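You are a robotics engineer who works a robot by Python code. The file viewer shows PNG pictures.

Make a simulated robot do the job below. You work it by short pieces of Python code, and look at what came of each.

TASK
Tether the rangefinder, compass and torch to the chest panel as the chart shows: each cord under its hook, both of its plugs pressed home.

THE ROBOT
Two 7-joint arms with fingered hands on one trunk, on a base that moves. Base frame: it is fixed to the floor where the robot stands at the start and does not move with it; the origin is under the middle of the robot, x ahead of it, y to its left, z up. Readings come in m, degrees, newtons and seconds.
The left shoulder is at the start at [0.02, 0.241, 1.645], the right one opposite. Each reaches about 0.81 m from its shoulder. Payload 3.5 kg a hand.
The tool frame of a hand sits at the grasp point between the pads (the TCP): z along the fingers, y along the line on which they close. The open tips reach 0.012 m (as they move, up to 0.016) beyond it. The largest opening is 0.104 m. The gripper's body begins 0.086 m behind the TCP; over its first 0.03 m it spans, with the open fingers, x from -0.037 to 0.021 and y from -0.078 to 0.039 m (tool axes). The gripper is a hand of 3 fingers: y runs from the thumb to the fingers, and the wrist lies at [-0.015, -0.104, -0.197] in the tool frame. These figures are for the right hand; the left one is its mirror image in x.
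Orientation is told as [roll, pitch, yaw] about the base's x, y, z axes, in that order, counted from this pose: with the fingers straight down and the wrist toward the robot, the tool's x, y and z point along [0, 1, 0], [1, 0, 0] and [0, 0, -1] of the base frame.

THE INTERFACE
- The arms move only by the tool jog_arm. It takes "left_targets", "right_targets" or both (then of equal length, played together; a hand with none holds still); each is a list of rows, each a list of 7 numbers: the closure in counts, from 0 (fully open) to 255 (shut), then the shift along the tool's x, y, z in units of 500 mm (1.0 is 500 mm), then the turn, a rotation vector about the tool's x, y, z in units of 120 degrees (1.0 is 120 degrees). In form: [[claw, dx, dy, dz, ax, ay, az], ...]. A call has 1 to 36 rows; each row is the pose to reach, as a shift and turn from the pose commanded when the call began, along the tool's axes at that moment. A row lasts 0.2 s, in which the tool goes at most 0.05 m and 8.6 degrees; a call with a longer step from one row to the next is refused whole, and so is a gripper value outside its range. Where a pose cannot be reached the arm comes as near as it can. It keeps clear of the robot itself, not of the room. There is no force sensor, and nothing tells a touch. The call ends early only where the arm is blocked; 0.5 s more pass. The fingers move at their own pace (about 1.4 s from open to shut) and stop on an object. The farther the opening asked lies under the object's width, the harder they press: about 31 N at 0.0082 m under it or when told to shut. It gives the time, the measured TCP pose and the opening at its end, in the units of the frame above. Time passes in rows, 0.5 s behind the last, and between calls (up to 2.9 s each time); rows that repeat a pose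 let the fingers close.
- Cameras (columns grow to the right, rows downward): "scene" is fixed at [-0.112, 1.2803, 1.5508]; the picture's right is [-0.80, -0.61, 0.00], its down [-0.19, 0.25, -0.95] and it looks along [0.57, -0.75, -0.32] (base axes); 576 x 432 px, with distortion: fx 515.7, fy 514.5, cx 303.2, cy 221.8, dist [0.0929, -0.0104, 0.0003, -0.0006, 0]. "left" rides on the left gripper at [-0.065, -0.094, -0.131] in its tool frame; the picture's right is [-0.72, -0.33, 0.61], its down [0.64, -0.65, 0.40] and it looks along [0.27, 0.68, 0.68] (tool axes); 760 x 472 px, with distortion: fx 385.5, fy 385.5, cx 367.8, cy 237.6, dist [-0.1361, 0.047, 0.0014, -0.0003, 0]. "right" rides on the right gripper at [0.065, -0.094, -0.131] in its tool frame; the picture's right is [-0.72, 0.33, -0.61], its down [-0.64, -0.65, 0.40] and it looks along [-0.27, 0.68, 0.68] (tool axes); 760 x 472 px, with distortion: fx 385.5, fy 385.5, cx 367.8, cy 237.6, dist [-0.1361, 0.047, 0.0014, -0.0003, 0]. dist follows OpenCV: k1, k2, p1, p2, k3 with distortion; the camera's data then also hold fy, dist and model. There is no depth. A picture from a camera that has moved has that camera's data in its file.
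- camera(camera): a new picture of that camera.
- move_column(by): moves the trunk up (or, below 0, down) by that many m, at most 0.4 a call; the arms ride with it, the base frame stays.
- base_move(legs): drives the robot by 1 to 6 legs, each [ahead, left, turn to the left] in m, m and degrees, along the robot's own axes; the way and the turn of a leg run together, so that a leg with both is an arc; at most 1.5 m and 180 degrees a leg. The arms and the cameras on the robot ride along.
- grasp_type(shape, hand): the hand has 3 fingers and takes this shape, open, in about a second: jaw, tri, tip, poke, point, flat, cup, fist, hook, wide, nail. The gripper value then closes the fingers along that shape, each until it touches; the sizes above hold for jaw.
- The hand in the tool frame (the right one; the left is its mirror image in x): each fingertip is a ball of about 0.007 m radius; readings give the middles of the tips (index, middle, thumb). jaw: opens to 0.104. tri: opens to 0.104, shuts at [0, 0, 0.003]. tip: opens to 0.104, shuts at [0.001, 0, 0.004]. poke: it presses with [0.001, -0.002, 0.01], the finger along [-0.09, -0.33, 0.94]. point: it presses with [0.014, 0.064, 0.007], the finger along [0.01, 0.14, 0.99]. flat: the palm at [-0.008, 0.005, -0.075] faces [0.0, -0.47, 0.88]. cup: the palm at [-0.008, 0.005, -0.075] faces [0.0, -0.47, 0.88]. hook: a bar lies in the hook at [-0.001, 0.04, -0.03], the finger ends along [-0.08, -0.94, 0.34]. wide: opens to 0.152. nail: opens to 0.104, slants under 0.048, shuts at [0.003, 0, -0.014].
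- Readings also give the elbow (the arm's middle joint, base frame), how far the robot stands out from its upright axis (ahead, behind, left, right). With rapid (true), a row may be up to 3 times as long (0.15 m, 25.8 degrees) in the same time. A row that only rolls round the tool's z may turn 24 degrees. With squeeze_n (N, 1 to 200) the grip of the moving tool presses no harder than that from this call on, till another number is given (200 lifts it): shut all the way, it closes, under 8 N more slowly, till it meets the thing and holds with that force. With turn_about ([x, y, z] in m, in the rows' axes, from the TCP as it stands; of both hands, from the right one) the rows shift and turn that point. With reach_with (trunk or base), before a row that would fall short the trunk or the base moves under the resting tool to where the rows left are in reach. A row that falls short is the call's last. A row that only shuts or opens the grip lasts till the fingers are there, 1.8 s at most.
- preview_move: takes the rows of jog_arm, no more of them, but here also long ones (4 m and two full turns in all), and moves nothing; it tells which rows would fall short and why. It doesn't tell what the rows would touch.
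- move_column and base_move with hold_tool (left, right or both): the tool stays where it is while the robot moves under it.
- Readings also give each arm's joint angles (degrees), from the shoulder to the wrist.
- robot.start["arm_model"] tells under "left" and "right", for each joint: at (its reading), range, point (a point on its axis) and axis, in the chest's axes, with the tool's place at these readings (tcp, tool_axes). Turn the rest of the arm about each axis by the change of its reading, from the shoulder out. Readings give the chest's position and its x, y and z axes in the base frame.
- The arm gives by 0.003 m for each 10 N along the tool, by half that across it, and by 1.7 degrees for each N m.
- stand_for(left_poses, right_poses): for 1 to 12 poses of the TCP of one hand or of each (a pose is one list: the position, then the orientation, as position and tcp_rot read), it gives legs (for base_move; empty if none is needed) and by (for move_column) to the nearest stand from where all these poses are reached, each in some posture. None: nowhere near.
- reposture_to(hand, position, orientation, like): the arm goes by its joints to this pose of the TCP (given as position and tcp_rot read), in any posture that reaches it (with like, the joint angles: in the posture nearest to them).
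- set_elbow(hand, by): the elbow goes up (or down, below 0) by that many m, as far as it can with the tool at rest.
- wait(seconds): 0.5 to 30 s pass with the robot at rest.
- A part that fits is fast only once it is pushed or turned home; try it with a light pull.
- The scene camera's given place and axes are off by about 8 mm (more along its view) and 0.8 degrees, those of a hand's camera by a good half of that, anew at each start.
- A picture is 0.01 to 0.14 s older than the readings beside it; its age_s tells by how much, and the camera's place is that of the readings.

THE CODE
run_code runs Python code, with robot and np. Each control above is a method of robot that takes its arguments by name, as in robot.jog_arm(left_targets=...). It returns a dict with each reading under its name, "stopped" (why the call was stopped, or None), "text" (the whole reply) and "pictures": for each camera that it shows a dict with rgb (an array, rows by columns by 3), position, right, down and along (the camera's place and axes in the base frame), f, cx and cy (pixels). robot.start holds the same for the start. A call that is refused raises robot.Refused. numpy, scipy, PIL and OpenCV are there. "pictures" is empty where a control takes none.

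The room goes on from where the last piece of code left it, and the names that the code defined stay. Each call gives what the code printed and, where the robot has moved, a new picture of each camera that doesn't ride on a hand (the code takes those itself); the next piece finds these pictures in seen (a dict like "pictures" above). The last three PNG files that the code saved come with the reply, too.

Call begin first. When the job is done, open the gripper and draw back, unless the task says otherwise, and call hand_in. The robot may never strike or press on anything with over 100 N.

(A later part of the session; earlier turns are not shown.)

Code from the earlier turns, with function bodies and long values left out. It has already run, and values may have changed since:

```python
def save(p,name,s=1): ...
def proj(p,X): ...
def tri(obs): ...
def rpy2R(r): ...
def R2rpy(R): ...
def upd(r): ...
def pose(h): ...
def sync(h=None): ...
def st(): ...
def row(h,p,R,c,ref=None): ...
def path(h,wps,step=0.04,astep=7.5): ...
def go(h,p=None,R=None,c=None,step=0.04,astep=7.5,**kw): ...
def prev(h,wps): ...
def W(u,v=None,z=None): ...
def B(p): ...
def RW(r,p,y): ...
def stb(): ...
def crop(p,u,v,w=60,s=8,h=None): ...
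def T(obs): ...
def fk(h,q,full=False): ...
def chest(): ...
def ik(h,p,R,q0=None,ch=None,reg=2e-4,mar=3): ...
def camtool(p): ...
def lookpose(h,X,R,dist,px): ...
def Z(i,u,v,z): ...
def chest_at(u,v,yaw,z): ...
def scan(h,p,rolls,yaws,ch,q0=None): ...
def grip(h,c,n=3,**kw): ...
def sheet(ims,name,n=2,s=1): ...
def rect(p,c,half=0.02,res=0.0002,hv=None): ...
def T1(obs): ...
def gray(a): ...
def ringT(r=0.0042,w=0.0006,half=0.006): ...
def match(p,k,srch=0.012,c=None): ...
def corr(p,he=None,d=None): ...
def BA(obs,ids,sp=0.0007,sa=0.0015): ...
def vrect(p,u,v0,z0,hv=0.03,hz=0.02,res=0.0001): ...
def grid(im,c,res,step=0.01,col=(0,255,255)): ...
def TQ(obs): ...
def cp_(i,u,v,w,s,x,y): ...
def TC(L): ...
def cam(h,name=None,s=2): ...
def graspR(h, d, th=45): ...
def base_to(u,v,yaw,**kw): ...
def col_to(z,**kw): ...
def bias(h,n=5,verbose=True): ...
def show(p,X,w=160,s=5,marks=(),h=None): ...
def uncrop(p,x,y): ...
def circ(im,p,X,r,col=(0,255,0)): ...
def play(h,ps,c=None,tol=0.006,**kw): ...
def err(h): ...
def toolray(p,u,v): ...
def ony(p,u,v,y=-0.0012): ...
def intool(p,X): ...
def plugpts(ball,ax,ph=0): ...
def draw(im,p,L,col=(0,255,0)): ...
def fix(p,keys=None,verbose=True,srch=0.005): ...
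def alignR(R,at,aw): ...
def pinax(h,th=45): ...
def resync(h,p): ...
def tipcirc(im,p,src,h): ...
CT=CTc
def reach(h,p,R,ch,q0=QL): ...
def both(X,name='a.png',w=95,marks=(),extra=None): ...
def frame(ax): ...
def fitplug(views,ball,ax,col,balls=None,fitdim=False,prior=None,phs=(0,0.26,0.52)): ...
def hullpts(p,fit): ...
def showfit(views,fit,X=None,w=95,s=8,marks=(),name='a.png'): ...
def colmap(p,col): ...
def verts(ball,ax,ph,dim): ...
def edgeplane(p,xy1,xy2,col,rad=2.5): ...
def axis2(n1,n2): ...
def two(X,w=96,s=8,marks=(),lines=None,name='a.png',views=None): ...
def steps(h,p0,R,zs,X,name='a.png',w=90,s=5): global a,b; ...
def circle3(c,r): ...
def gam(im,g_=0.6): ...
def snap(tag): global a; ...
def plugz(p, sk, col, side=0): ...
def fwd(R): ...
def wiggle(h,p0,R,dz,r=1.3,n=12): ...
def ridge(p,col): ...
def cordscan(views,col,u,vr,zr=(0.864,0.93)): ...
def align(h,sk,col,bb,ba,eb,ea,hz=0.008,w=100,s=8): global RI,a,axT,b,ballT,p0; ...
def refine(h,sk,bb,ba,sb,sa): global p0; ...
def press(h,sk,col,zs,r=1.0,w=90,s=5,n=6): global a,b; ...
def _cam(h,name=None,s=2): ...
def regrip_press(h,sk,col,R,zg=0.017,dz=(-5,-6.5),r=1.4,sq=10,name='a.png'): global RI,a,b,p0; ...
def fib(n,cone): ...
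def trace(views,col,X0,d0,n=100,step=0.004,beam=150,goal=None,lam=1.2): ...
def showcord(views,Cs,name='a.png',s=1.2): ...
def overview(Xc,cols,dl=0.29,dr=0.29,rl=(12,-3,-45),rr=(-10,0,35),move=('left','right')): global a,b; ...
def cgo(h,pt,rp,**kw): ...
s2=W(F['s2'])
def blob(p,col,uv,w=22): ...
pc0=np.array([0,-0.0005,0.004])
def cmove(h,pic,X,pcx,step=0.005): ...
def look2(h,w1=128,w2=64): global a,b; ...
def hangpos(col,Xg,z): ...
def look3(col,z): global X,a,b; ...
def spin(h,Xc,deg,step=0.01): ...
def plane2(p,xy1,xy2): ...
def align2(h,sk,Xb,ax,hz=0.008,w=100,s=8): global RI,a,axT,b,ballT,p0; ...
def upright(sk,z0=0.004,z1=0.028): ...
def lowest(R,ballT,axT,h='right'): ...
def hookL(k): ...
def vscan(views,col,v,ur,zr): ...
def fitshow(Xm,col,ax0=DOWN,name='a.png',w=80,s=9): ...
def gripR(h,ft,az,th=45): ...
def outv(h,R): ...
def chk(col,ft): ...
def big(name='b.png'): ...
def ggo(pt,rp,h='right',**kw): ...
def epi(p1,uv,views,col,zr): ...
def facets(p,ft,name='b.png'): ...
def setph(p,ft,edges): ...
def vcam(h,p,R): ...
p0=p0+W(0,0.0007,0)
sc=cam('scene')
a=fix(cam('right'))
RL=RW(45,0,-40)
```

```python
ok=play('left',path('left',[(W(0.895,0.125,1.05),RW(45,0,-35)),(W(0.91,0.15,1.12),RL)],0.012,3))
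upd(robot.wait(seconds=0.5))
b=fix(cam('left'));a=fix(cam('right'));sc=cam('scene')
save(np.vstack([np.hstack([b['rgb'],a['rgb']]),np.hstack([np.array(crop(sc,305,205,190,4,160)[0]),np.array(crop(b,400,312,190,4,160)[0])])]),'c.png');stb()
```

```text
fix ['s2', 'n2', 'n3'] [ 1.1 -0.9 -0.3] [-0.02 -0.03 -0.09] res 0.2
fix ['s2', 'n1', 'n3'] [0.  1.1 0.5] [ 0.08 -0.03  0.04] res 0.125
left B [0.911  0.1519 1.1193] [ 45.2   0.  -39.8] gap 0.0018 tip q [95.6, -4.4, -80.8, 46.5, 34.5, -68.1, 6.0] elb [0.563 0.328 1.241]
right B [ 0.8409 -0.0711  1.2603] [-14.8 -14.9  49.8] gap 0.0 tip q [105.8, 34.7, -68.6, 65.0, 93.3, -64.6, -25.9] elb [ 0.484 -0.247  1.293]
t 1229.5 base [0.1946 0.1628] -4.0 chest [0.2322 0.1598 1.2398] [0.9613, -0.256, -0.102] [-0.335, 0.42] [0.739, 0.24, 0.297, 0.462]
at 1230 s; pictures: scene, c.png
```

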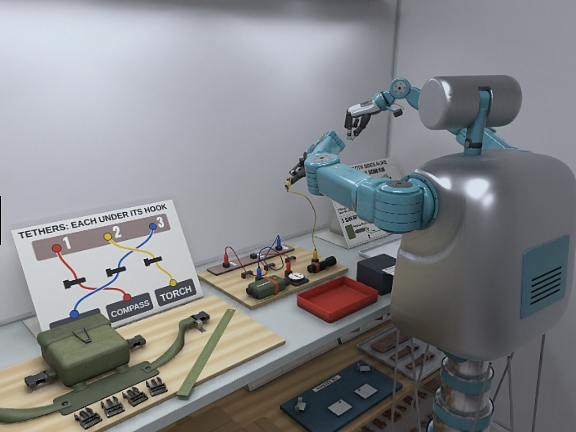

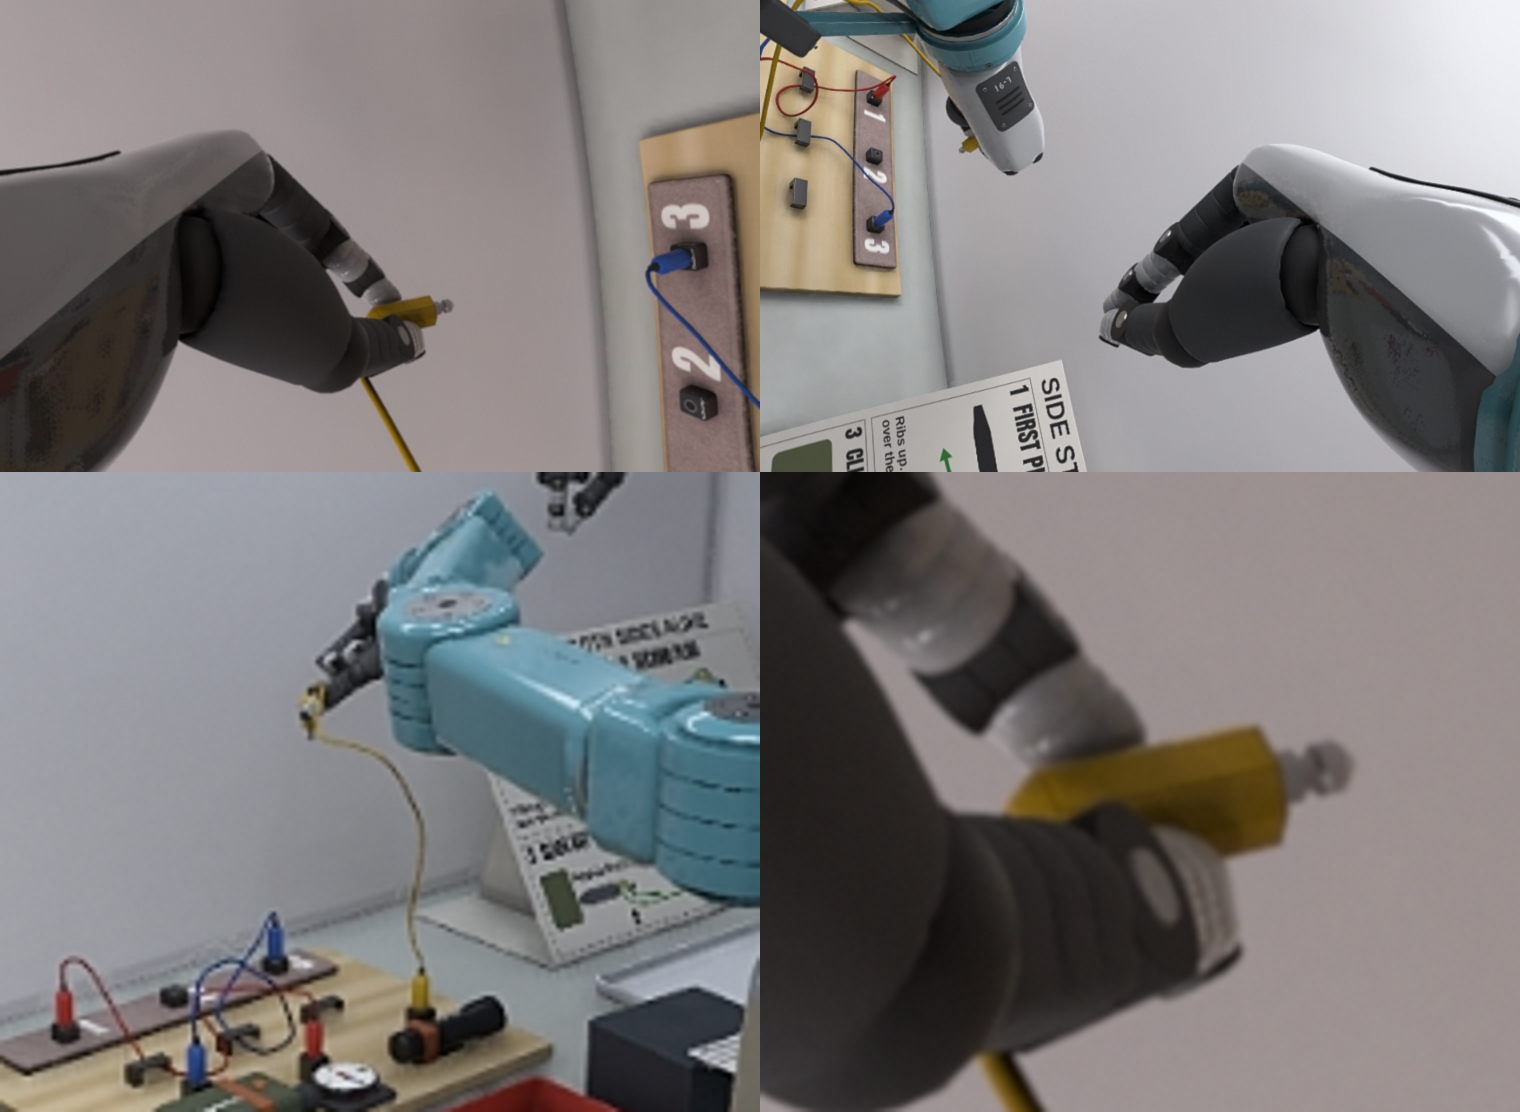

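```python
wps=[(W(0.925,0.24,1.12),RL),(W(0.94,0.31,1.09),RL),(W(0.945,0.32,1.03),RL)]
print(prev('left',wps).split('\n')[0])
ok=play('left',path('left',wps[:2],0.012,3));sc1=cam('scene');a1=cam('right')
ok=ok and play('left',path('left',wps[2:],0.012,3))
upd(robot.wait(seconds=0.5))
b=fix(cam('left'));a=fix(cam('right'));sc=cam('scene')
save(np.vstack([np.hstack([b['rgb'],a['rgb']]),np.hstack([np.array(crop(p,285,225,190,4,160)[0]) for p in (sc1,sc)])]),'c.png');stb()
```

```text
every row is in reach
fix ['s2', 'n1', 'n2'] [ 0.3 -0.4 -0. ] [-0.01 -0.02 -0.01] res 0.225
fix ['s2', 'n1', 'n3'] [-0.   1.1  0.6] [ 0.09 -0.03  0.04] res 0.125
left B [0.9441 0.3206 1.0313] [ 45.3   0.1 -39.8] gap 0.0018 tip q [87.2, 21.1, -85.3, 61.2, 33.7, -54.2, 5.7] elb [0.562 0.457 1.198]
right B [ 0.8409 -0.071   1.2603] [-15.  -14.9  50. ] gap 0.0 tip q [105.8, 34.7, -68.6, 65.0, 93.3, -64.7, -25.9] elb [ 0.481 -0.246  1.291]
t 1238.5 base [0.1946 0.1628] -4.0 chest [0.2322 0.1598 1.2395] [0.9613, -0.256, -0.1022] [-0.335, 0.42] [0.762, 0.24, 0.39, 0.462]
at 1239 s; pictures: scene, c.png
```

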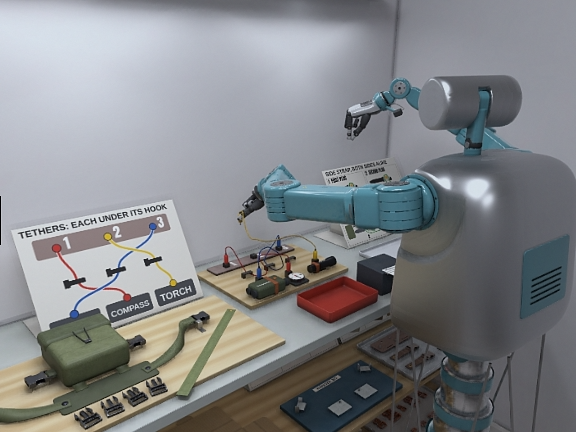

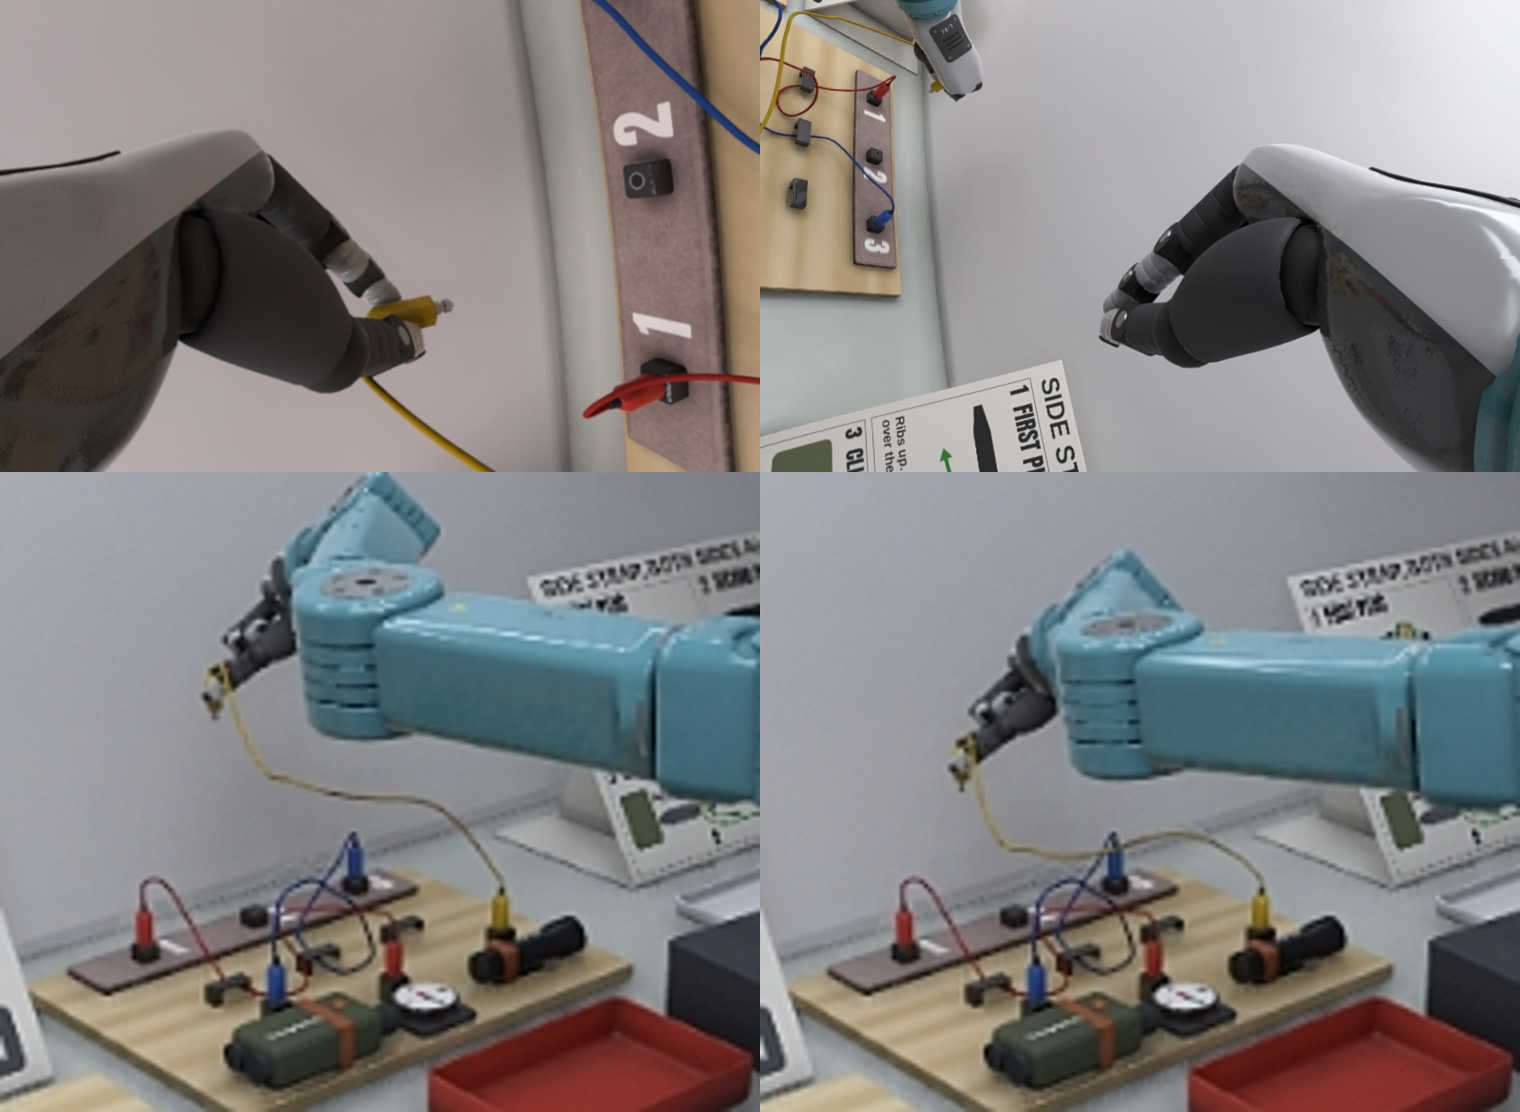

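```python
sk=s2;res=[]
for r_ in (-10,-22,-32):
  for p_ in (-18,-30):
    for y_ in (50,60,70):
      for dist in (0.32,0.37):
        for px in ((215,150),(260,200)):
            R=RW(r_,p_,y_);p=lookpose('right',sk,R,dist,px);d=B(p+R@CT['right'][0]-sk);qq,e,ea,pts=ik('right',p,R,q0=[70,30,-60,60,70,-40,-30])
            el=np.degrees(np.arctan2(d[2],np.hypot(d[0],d[1])));az=np.degrees(np.arctan2(d[1],d[0]))
            if e<0.001 and qq[3]>25 and 20<el<36 and p[2]>0.97: res.append((round(az),round(el),(r_,p_,y_),dist,px,B(p).round(3),qq.round(0)))
for r in sorted(res,key=lambda r:-r[0])[:14]: print(*r)
```

```text
-128 29 (-32, -18, 70) 0.32 (215, 150) [0.917 0.123 1.002] [ 74.   5. -60.  44.  77. -32. -60.]
-128 29 (-32, -18, 70) 0.37 (215, 150) [0.89  0.088 1.026] [ 74.  17. -63.  63.  72. -35. -46.]
-129 32 (-10, -18, 50) 0.32 (215, 150) [0.911 0.109 0.978] [ 76.   1. -57.  32.  78. -38. -43.]
-129 32 (-10, -18, 50) 0.37 (215, 150) [0.885 0.076 1.004] [ 74.  15. -60.  56.  72. -42. -27.]
-129 32 (-10, -18, 60) 0.37 (260, 200) [0.874 0.102 1.004] [ 74.  11. -57.  50.  82. -47. -44.]
-130 31 (-22, -18, 60) 0.32 (215, 150) [0.914 0.118 0.994] [ 76.   4. -60.  41.  74. -35. -46.]
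-130 31 (-22, -18, 60) 0.37 (215, 150) [0.887 0.085 1.019] [ 75.  16. -62.  61.  68. -39. -33.]
-130 29 (-22, -18, 70) 0.32 (260, 200) [0.9   0.139 0.984] [ 75.  -0. -53.  34.  84. -41. -68.]
-130 29 (-22, -18, 70) 0.37 (260, 200) [0.872 0.106 1.008] [ 73.  14. -59.  58.  80. -42. -51.]
-137 25 (-32, -18, 70) 0.32 (260, 200) [0.878 0.147 0.985] [ 71.  10. -66.  61.  61. -30. -37.]
-137 25 (-32, -18, 70) 0.37 (260, 200) [0.845 0.116 1.006] [ 68.  20. -64.  78.  55. -36. -28.]
-138 29 (-32, -18, 60) 0.32 (215, 150) [0.89  0.128 1.002] [ 70.  10. -62.  64.  41. -36. -17.]
-138 29 (-32, -18, 60) 0.37 (215, 150) [0.857 0.099 1.026] [ 67.  18. -60.  80.  39. -43. -13.]
-139 32 (-10, -18, 50) 0.32 (260, 200) [0.876 0.143 0.978] [ 73.   7. -63.  53.  64. -38. -19.]
at 1239 s; pictures: none, as the robot has not moved
```

```python
RO=RW(-32,-18,70);pO=lookpose('right',sk,RO,0.335,(215,150));print(B(pO))
wps=[(W(0.87,0.05,1.17),RW(-25,-18,62)),(pO,RO)]
t=prev('right',wps).split('\n')[0];print(t)
if 'every' in t: play('right',path('right',wps,0.02,4))
go('left',sk+[0,0,0.085]-RL@pc0,RL,step=0.01)
b=fix(cam('left'));a=fix(cam('right'));sc=cam('scene')
save(np.vstack([np.hstack([b['rgb'],a['rgb']]),np.hstack([np.array(crop(p,275,245,152,5,100)[0]) for p in (sc,sc)])]),'c.png');stb()
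```

```text
[0.909  0.1126 1.0093]
every row is in reach
fix ['s2', 'n1', 'n2'] [ 0.2 -2.2  0.2] [ 0.02 -0.01 -0.06] res 0.25
fix ['s2', 'n1', 'n2', 'n3'] [ 1.   0.2 -0.4] [-0.01 -0.01 -0.06] res 0.175
left B [0.9327 0.2803 0.9775] [ 45.2  -0.1 -39.7] gap 0.0018 tip q [81.7, 14.9, -86.5, 57.4, 26.2, -53.3, 12.7] elb [0.56  0.424 1.167]
right B [0.9078 0.1113 1.0085] [-31.5 -17.6  69.7] gap 0.0 tip q [78.8, 10.9, -73.6, 50.5, 84.4, -28.1, -51.8] elb [ 0.523 -0.13   1.158]
t 1247.3 base [0.1946 0.1628] -4.0 chest [0.2309 0.1598 1.2413] [0.9614, -0.256, -0.1009] [-0.335, 0.42] [0.753, 0.24, 0.358, 0.345]
at 1248 s; pictures: scene, c.png
```

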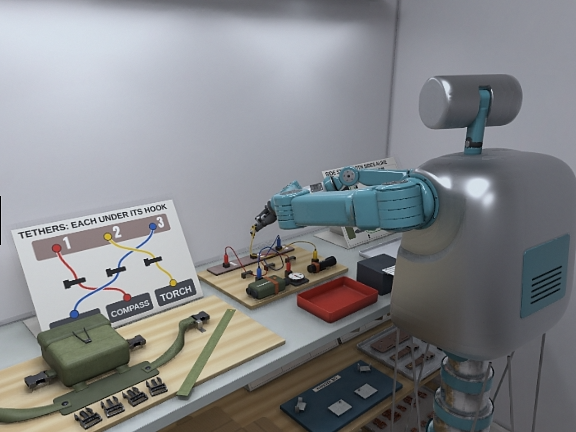

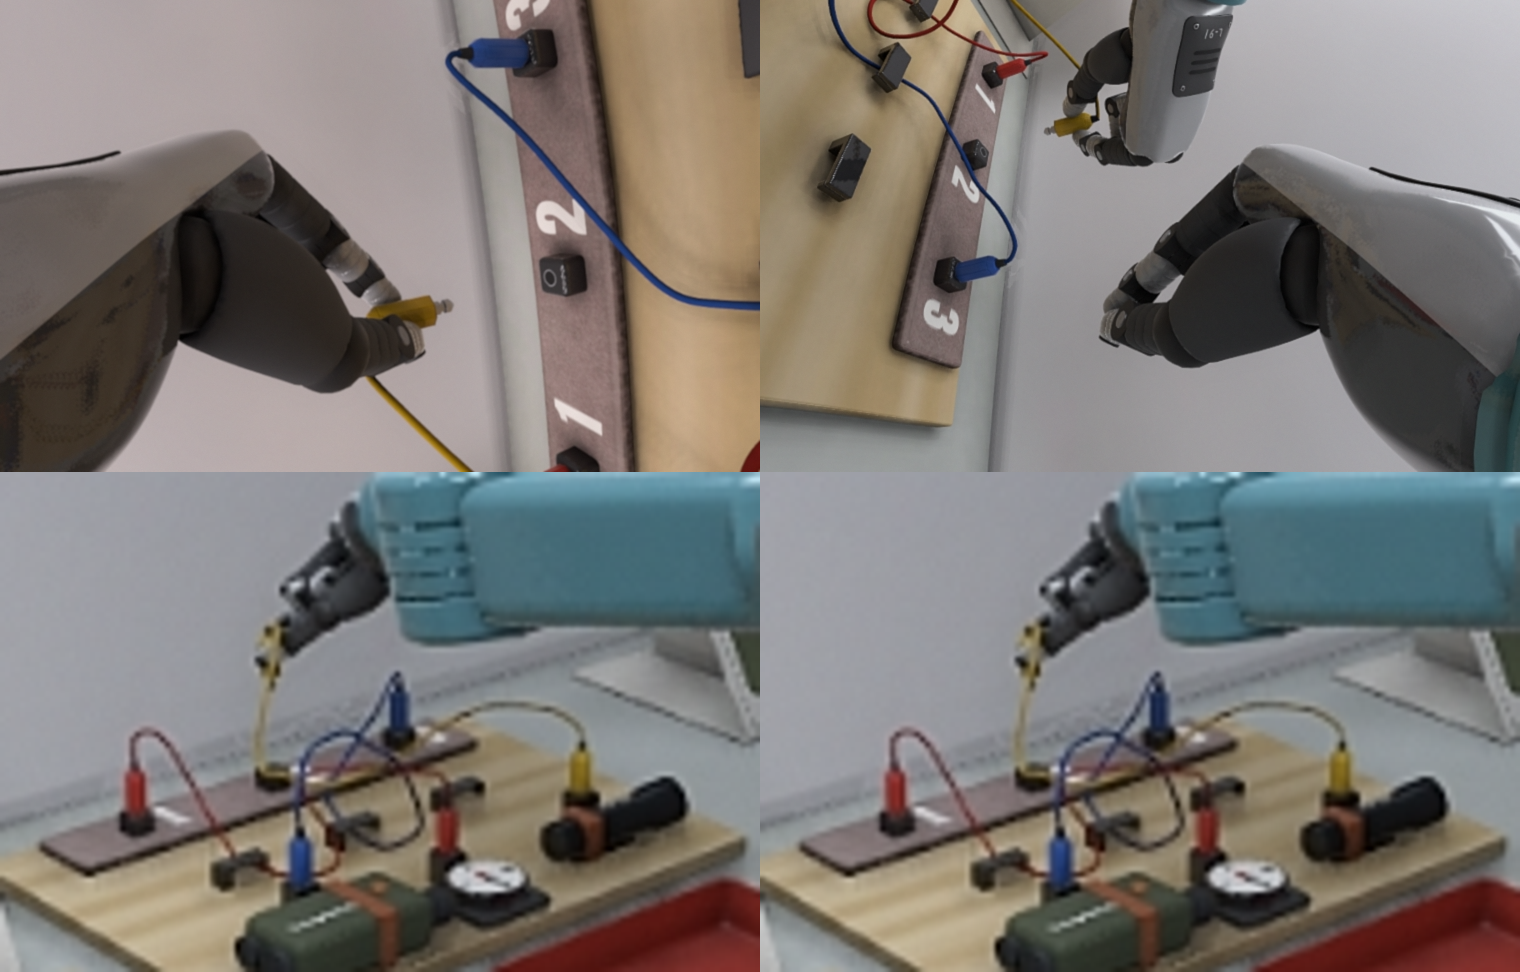

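```python
resync('left',b)
go('left',sk+[0,0,0.046]-RL@pc0,RL,step=0.008);upd(robot.wait(seconds=0.5))
b=fix(cam('left'));a=fix(cam('right'));sc=cam('scene')
save(np.array(crop(sc,275,245,152,6,100)[0]),'b.png')
two(sk+[0,0,0.024],w=110,s=7,marks=[sk])
```

```text
nofix ['s2']
fix ['s2', 'n1', 'n2', 'n3'] [ 1.1  0.2 -0.5] [-0.01 -0.01 -0.06] res 0.15
at 1253 s; pictures: scene, b.png, a.png
```

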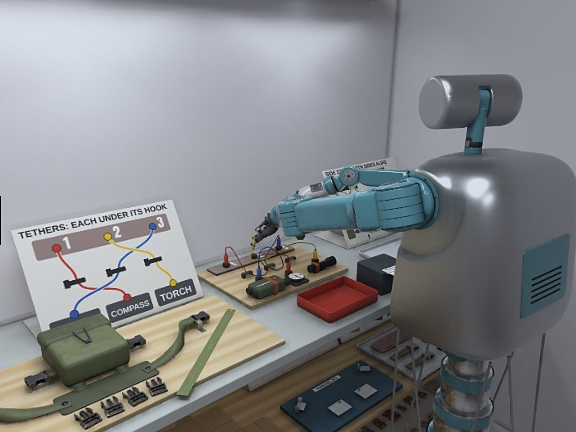

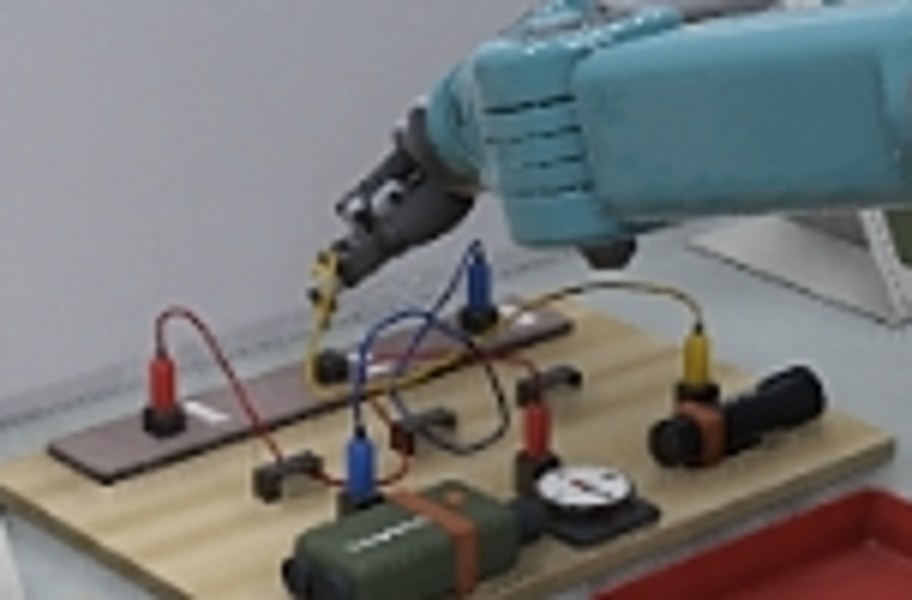

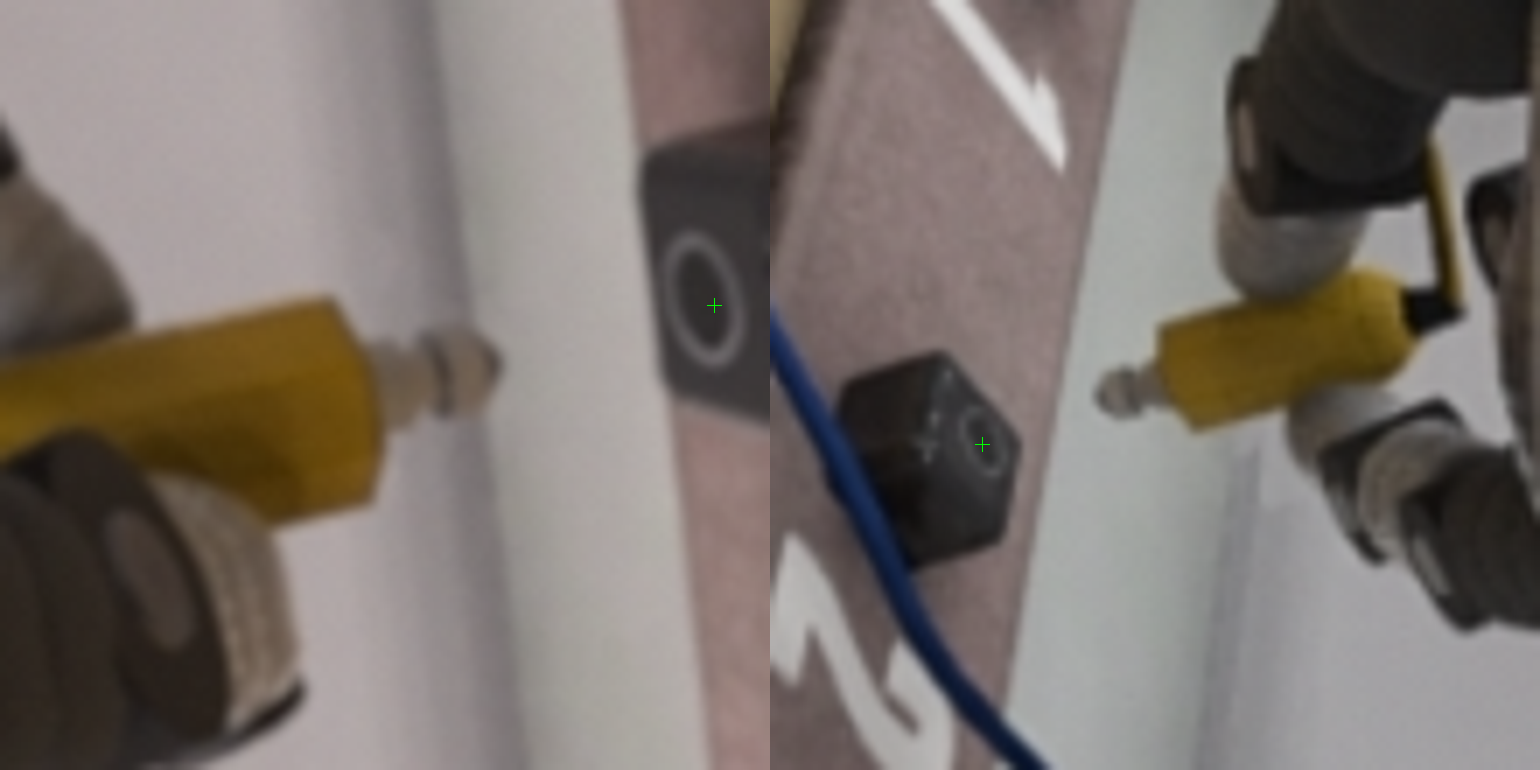

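```python
Xb,e=tri([uncrop(b,457,372),uncrop(a,1121-770,392)]);print(B(Xb-sk)*1000,e)
n1=edgeplane(b,(140,336),(312,297),'yellow');n2=plane2(a,(1121-770,392),(1432-770,308))
ax=axis2(n1,n2);print(B(ax),b['tcp'][1].T@ax)
print(B(axis2(plane2(b,(140,336),(312,297)),edgeplane(a,(1205-770,431),(1285-770,406),'yellow'))))
print(B(axis2(n1,edgeplane(a,(1168-770,326),(1238-770,303),'yellow'))))
```

```text
[-0.9159 -0.154  19.516 ] [0. 0.]
[-0.0581 -0.0094 -0.9983] [-0.734  -0.0364  0.6781]
[-0.0175  0.0008 -0.9998]
[-0.0466 -0.0064 -0.9989]
at 1253 s; pictures: none, as the robot has not moved
```

```python
ax=W(-0.04,-0.005,-1);ax/=np.linalg.norm(ax)
align2('left',sk,Xb,ax)
sc=cam('scene');save(np.array(crop(sc,275,245,152,6,100)[0]),'b.png')
```

```text
off [-0.9159 -0.154  19.516 ] axis [-0.04   -0.005  -0.9992] [-0.0186  0.0008  0.0206] [-0.7239 -0.0255  0.6894]
cam at seat [0.7832 0.2356 0.9503] [ 46.4002  -1.4616 -40.3202]
nofix []
fix ['s2', 'n1', 'n2', 'n3'] [ 0.9  0.2 -0.3] [-0.02 -0.01 -0.06] res 0.175
at 1258 s; pictures: scene, a.png, b.png
```

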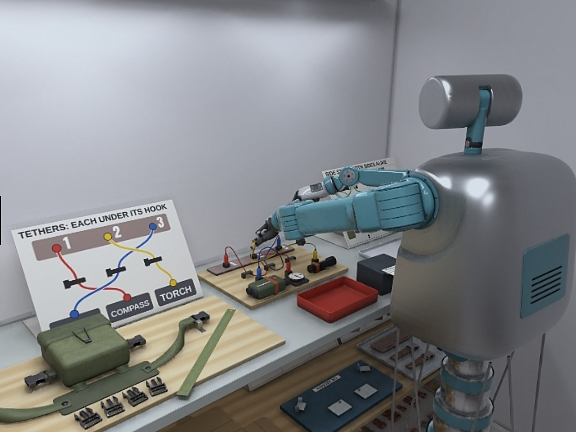

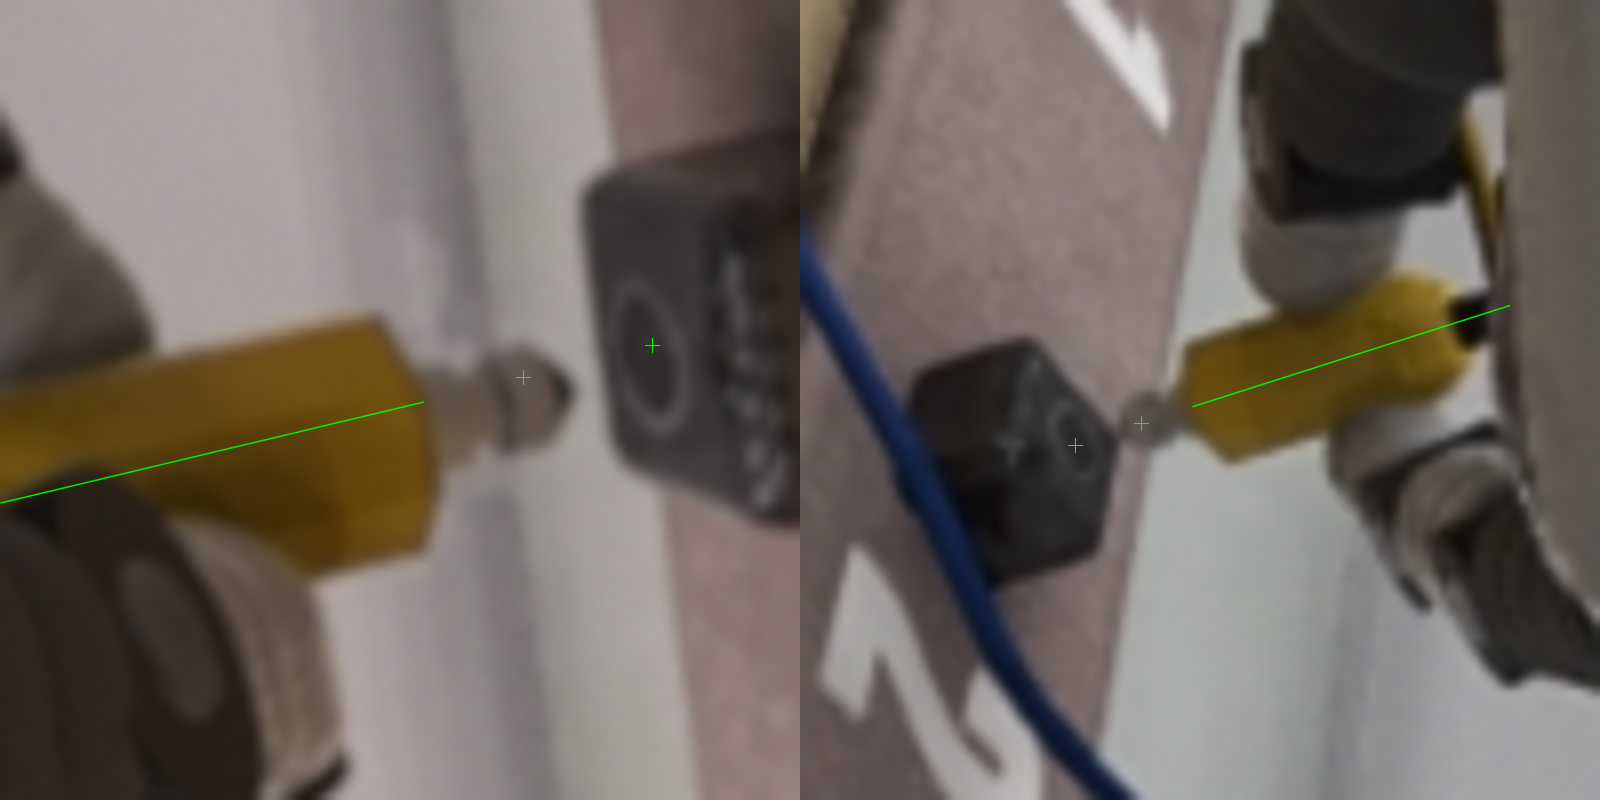

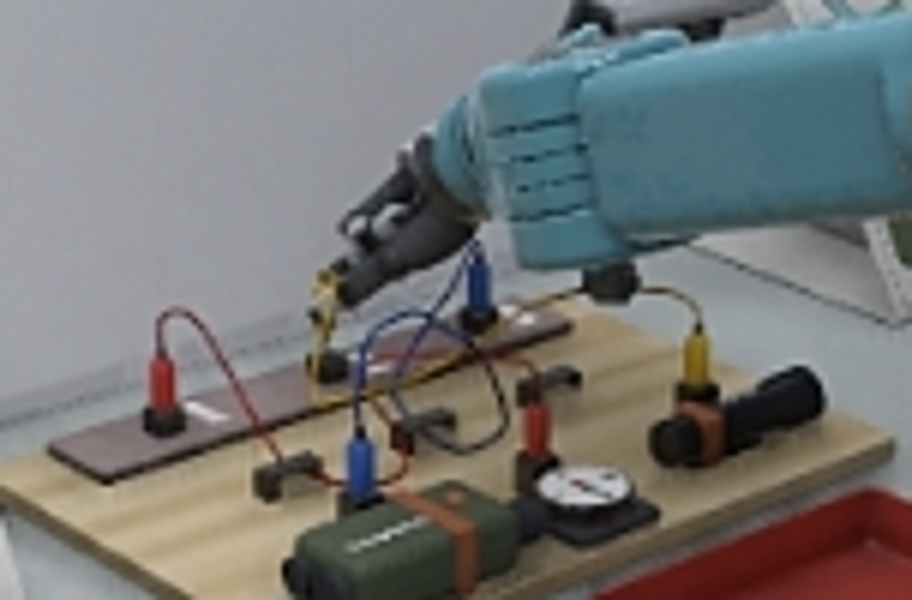

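```python
refine('left',sk,(523,398),(1149-800,420),(649,357),(1072-800,441))
go('left',p0+[0,0,0.0045],RI,step=0.002);grip('left',255,3,squeeze_n=10)
b=fix(cam('left'));a=fix(cam('right'))
two(sk+[0,0,0.012],w=100,s=8,marks=[sk,sk+[0,0,0.0045]],lines=[np.array([sk+[0,0,0.011],sk+[0,0,0.05]])])
```

```text
[1.2772 1.0249 7.7386] [0.0002 0.0002] [0.0003 0.0003]
left gap 0.0026 [[-0.0015, 0.0095, 0.0052], [0.0091, -0.0021, -0.0598], [-0.0015, -0.0125, 0.0033]]
nofix []
fix ['n1', 'n2', 'n3'] [ 0.8  0.2 -0.3] [-0.02 -0.01 -0.08] res 0.3
at 1262 s; pictures: scene, a.png
```

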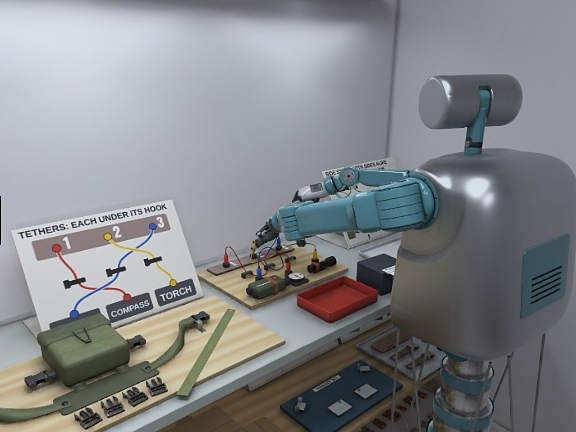

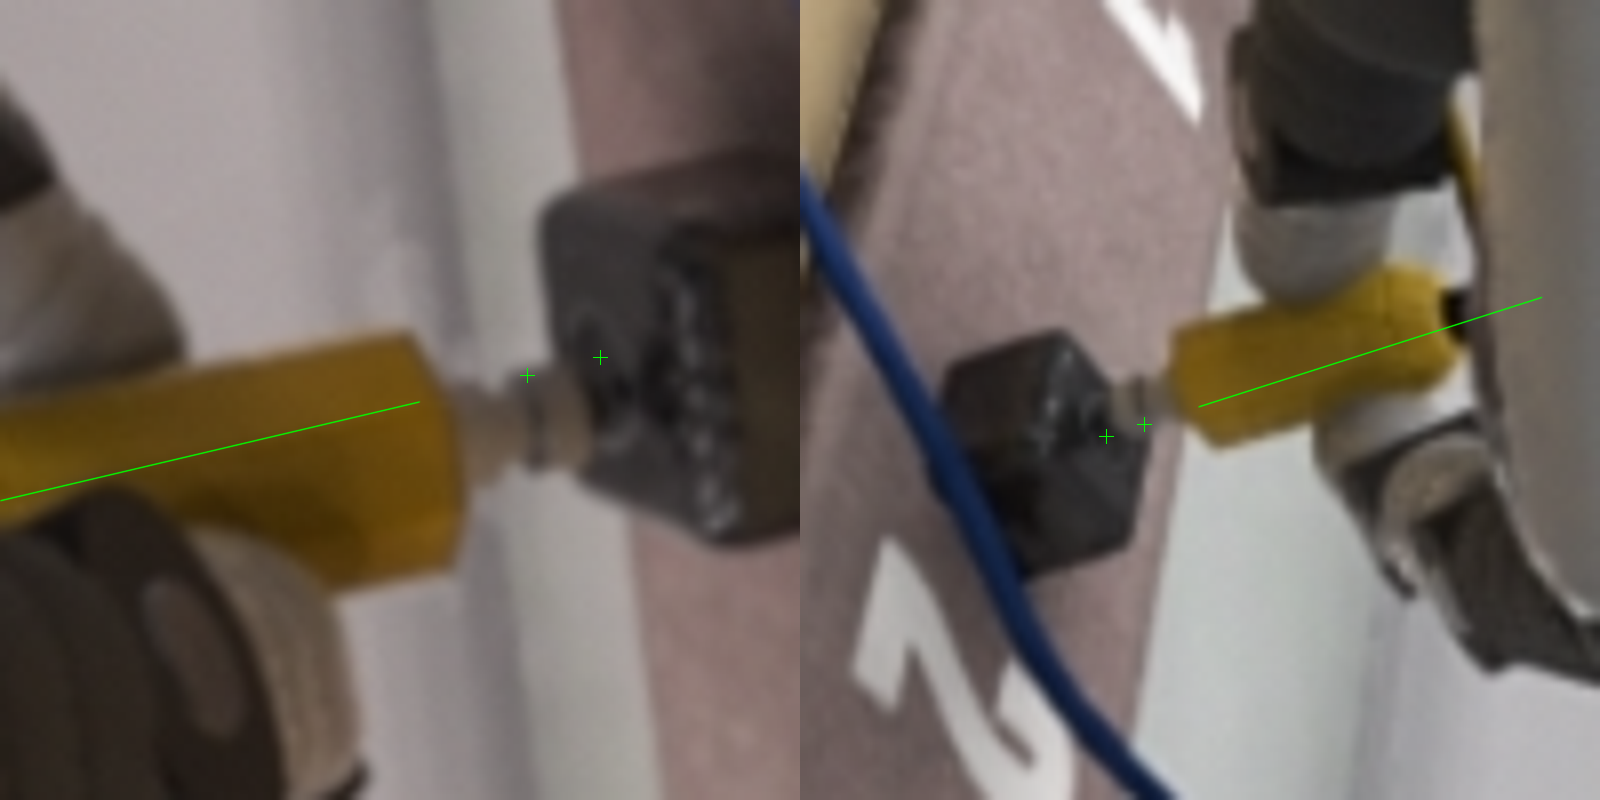

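```python
refine('left',sk,(552,419),(1135-800,403),(605,376),(1104-800,432))
go('left',p0+[0,0,0.0055],RI,step=0.002);upd(robot.wait(seconds=0.5))
b=fix(cam('left'));a=fix(cam('right'))
two(sk+[0,0,0.012],w=100,s=8,marks=[sk,sk+[0,0,0.0055]],lines=[np.array([sk+[0,0,0.011],sk+[0,0,0.05]])])
```

```text
[-1.2854  1.2721  4.2463] [0. 0.] [0.0002 0.0002]
nofix []
fix ['n1', 'n2', 'n3'] [ 0.8  0.2 -0.3] [-0.03 -0.01 -0.06] res 0.225
at 1266 s; pictures: scene, a.png
```

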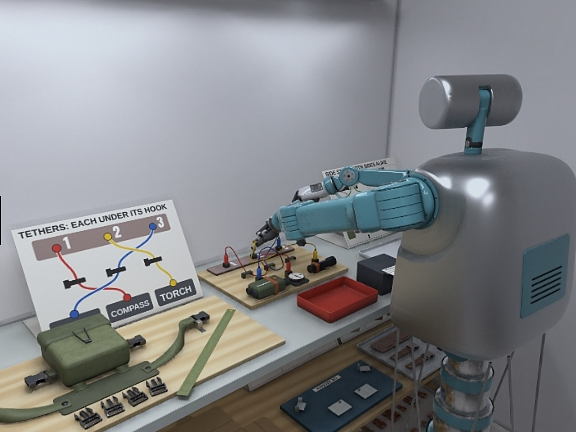

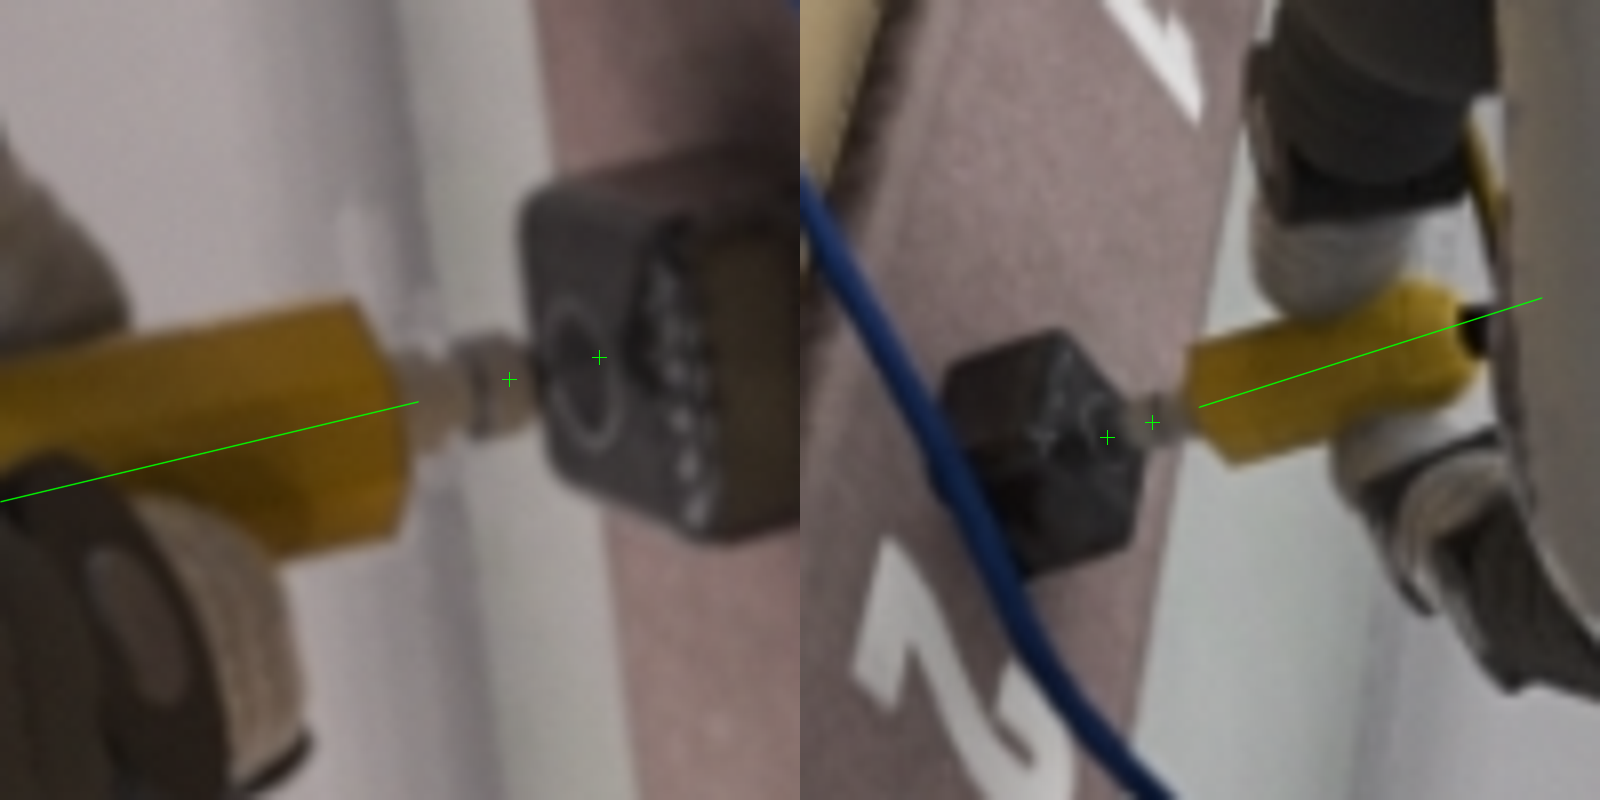

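```python
p0=p0+W(0,0.0002,0)
press('left',sk,'yellow',[0.5,-2,-6,-9],s=4)
two(sk+[0,0,0.014],w=100,s=8,lines=upright(sk),name='b.png')
```

```text
0.5 [ 1.7 -0.2  0.5] 0.0026 gapL 9.0 gapR 9.2
-2 [ 1.4 -1.1  1.6] 0.0026 gapL 8.2 gapR 8.2
-6 [ 1.6 -0.2  2.8] 0.0025 gapL 5.5 gapR 5.7
-9 [ 1.1 -0.2  4.4] 0.0027 gapL 6.9 gapR 5.3
at 1276 s; pictures: scene, a.png, b.png
```

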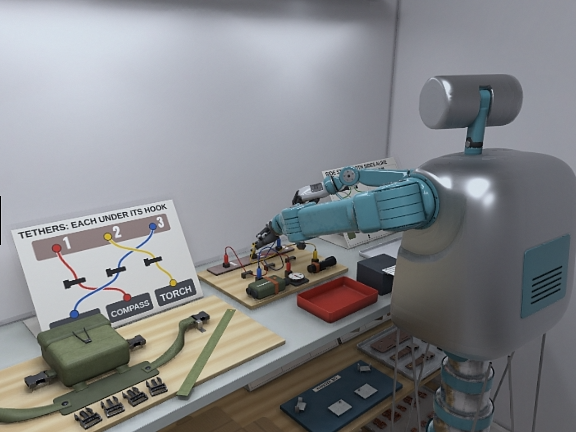

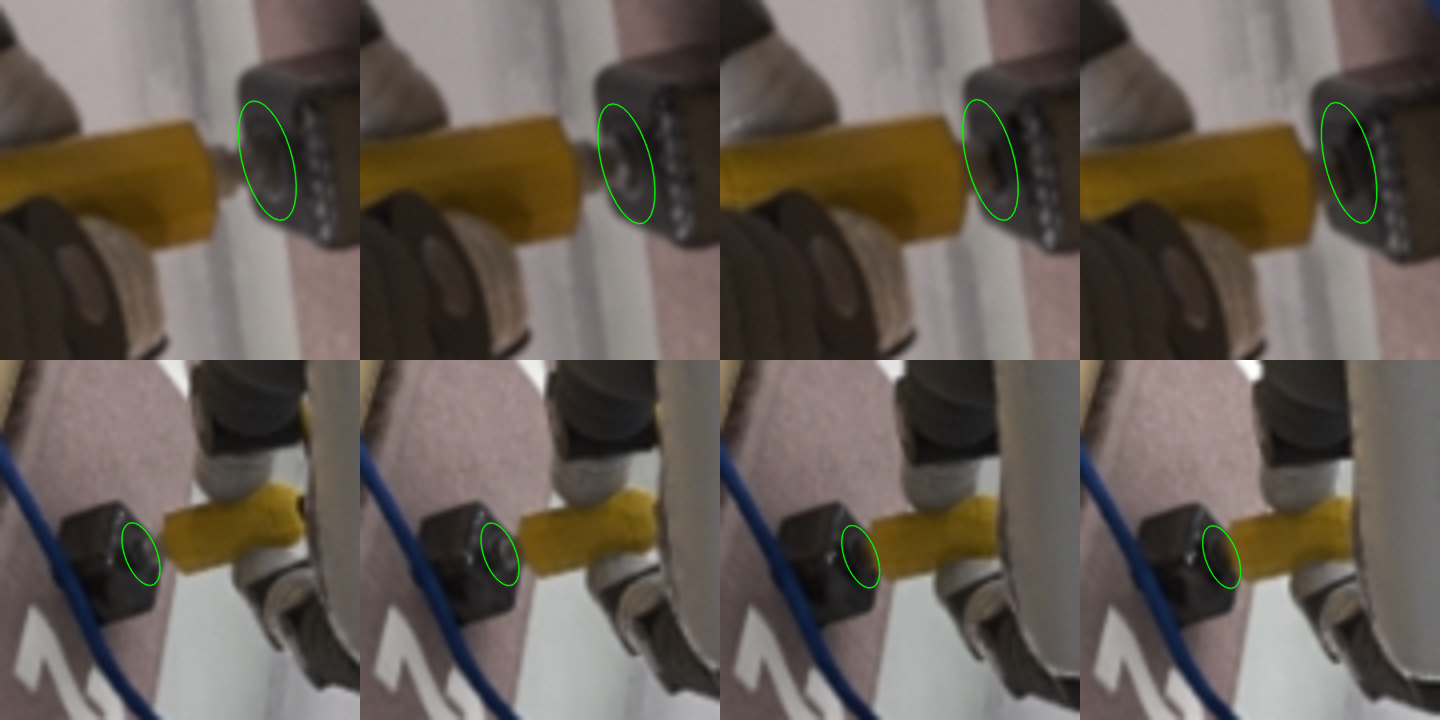

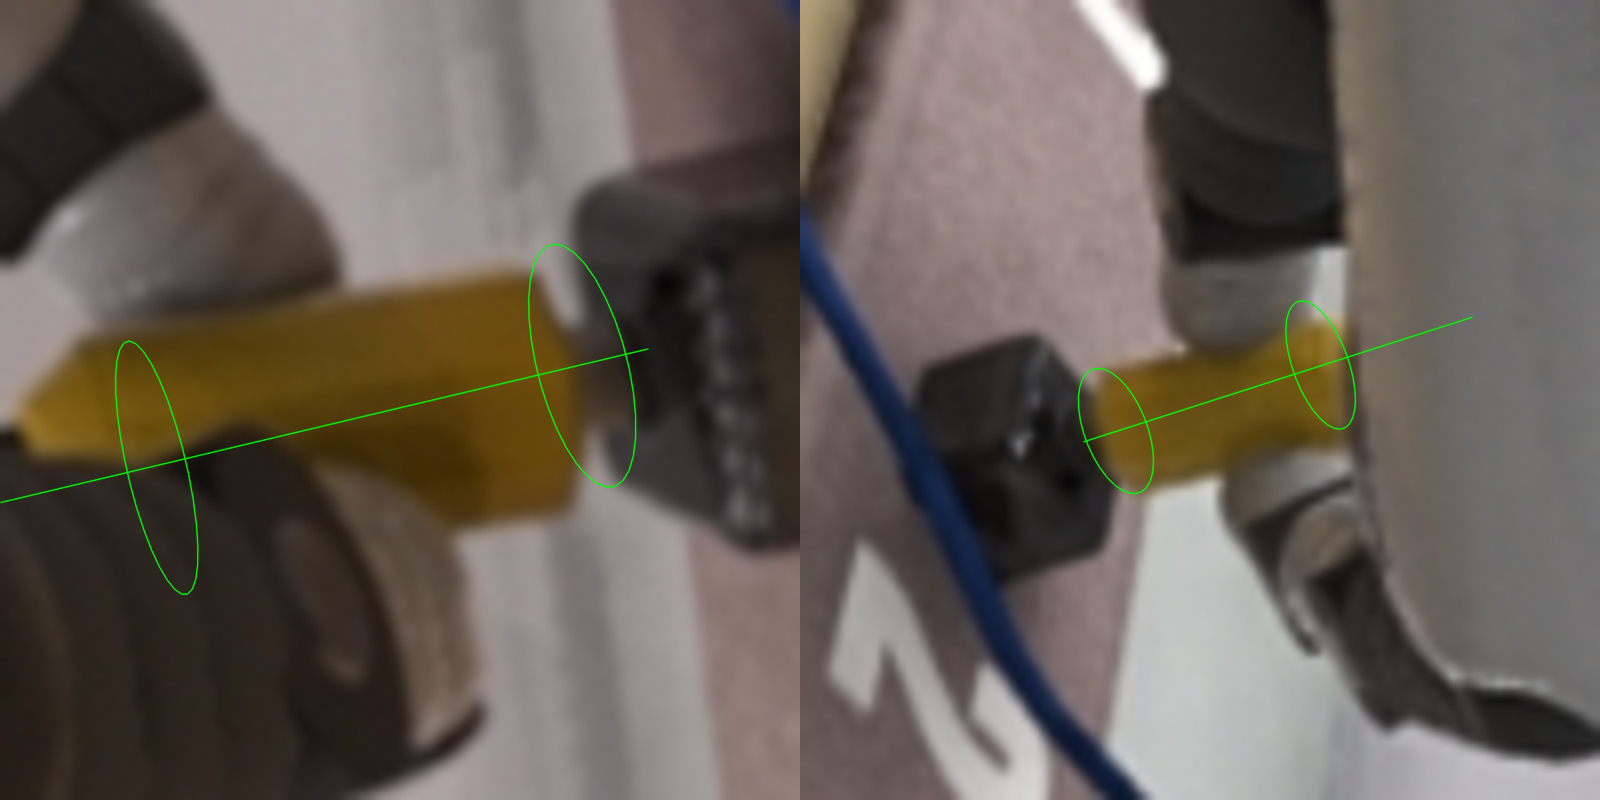

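```python
p0=p0+W(-0.0011,0.0012,0)
press('left',sk,'yellow',[-9,-11,-12.5],r=1.3,n=12,s=4)
two(sk+[0,0,0.014],w=100,s=8,lines=upright(sk),name='b.png')
```

```text
-9 [ 2.4 -2.4  4.1] 0.0027 gapL 4.8 gapR 4.2
-11 [ 2.2 -2.1  3.9] 0.0028 gapL 4.5 gapR 3.5
-12.5 [ 2.3 -0.   3.7] 0.0028 gapL 1.3 gapR 2.3
at 1289 s; pictures: scene, a.png, b.png
```

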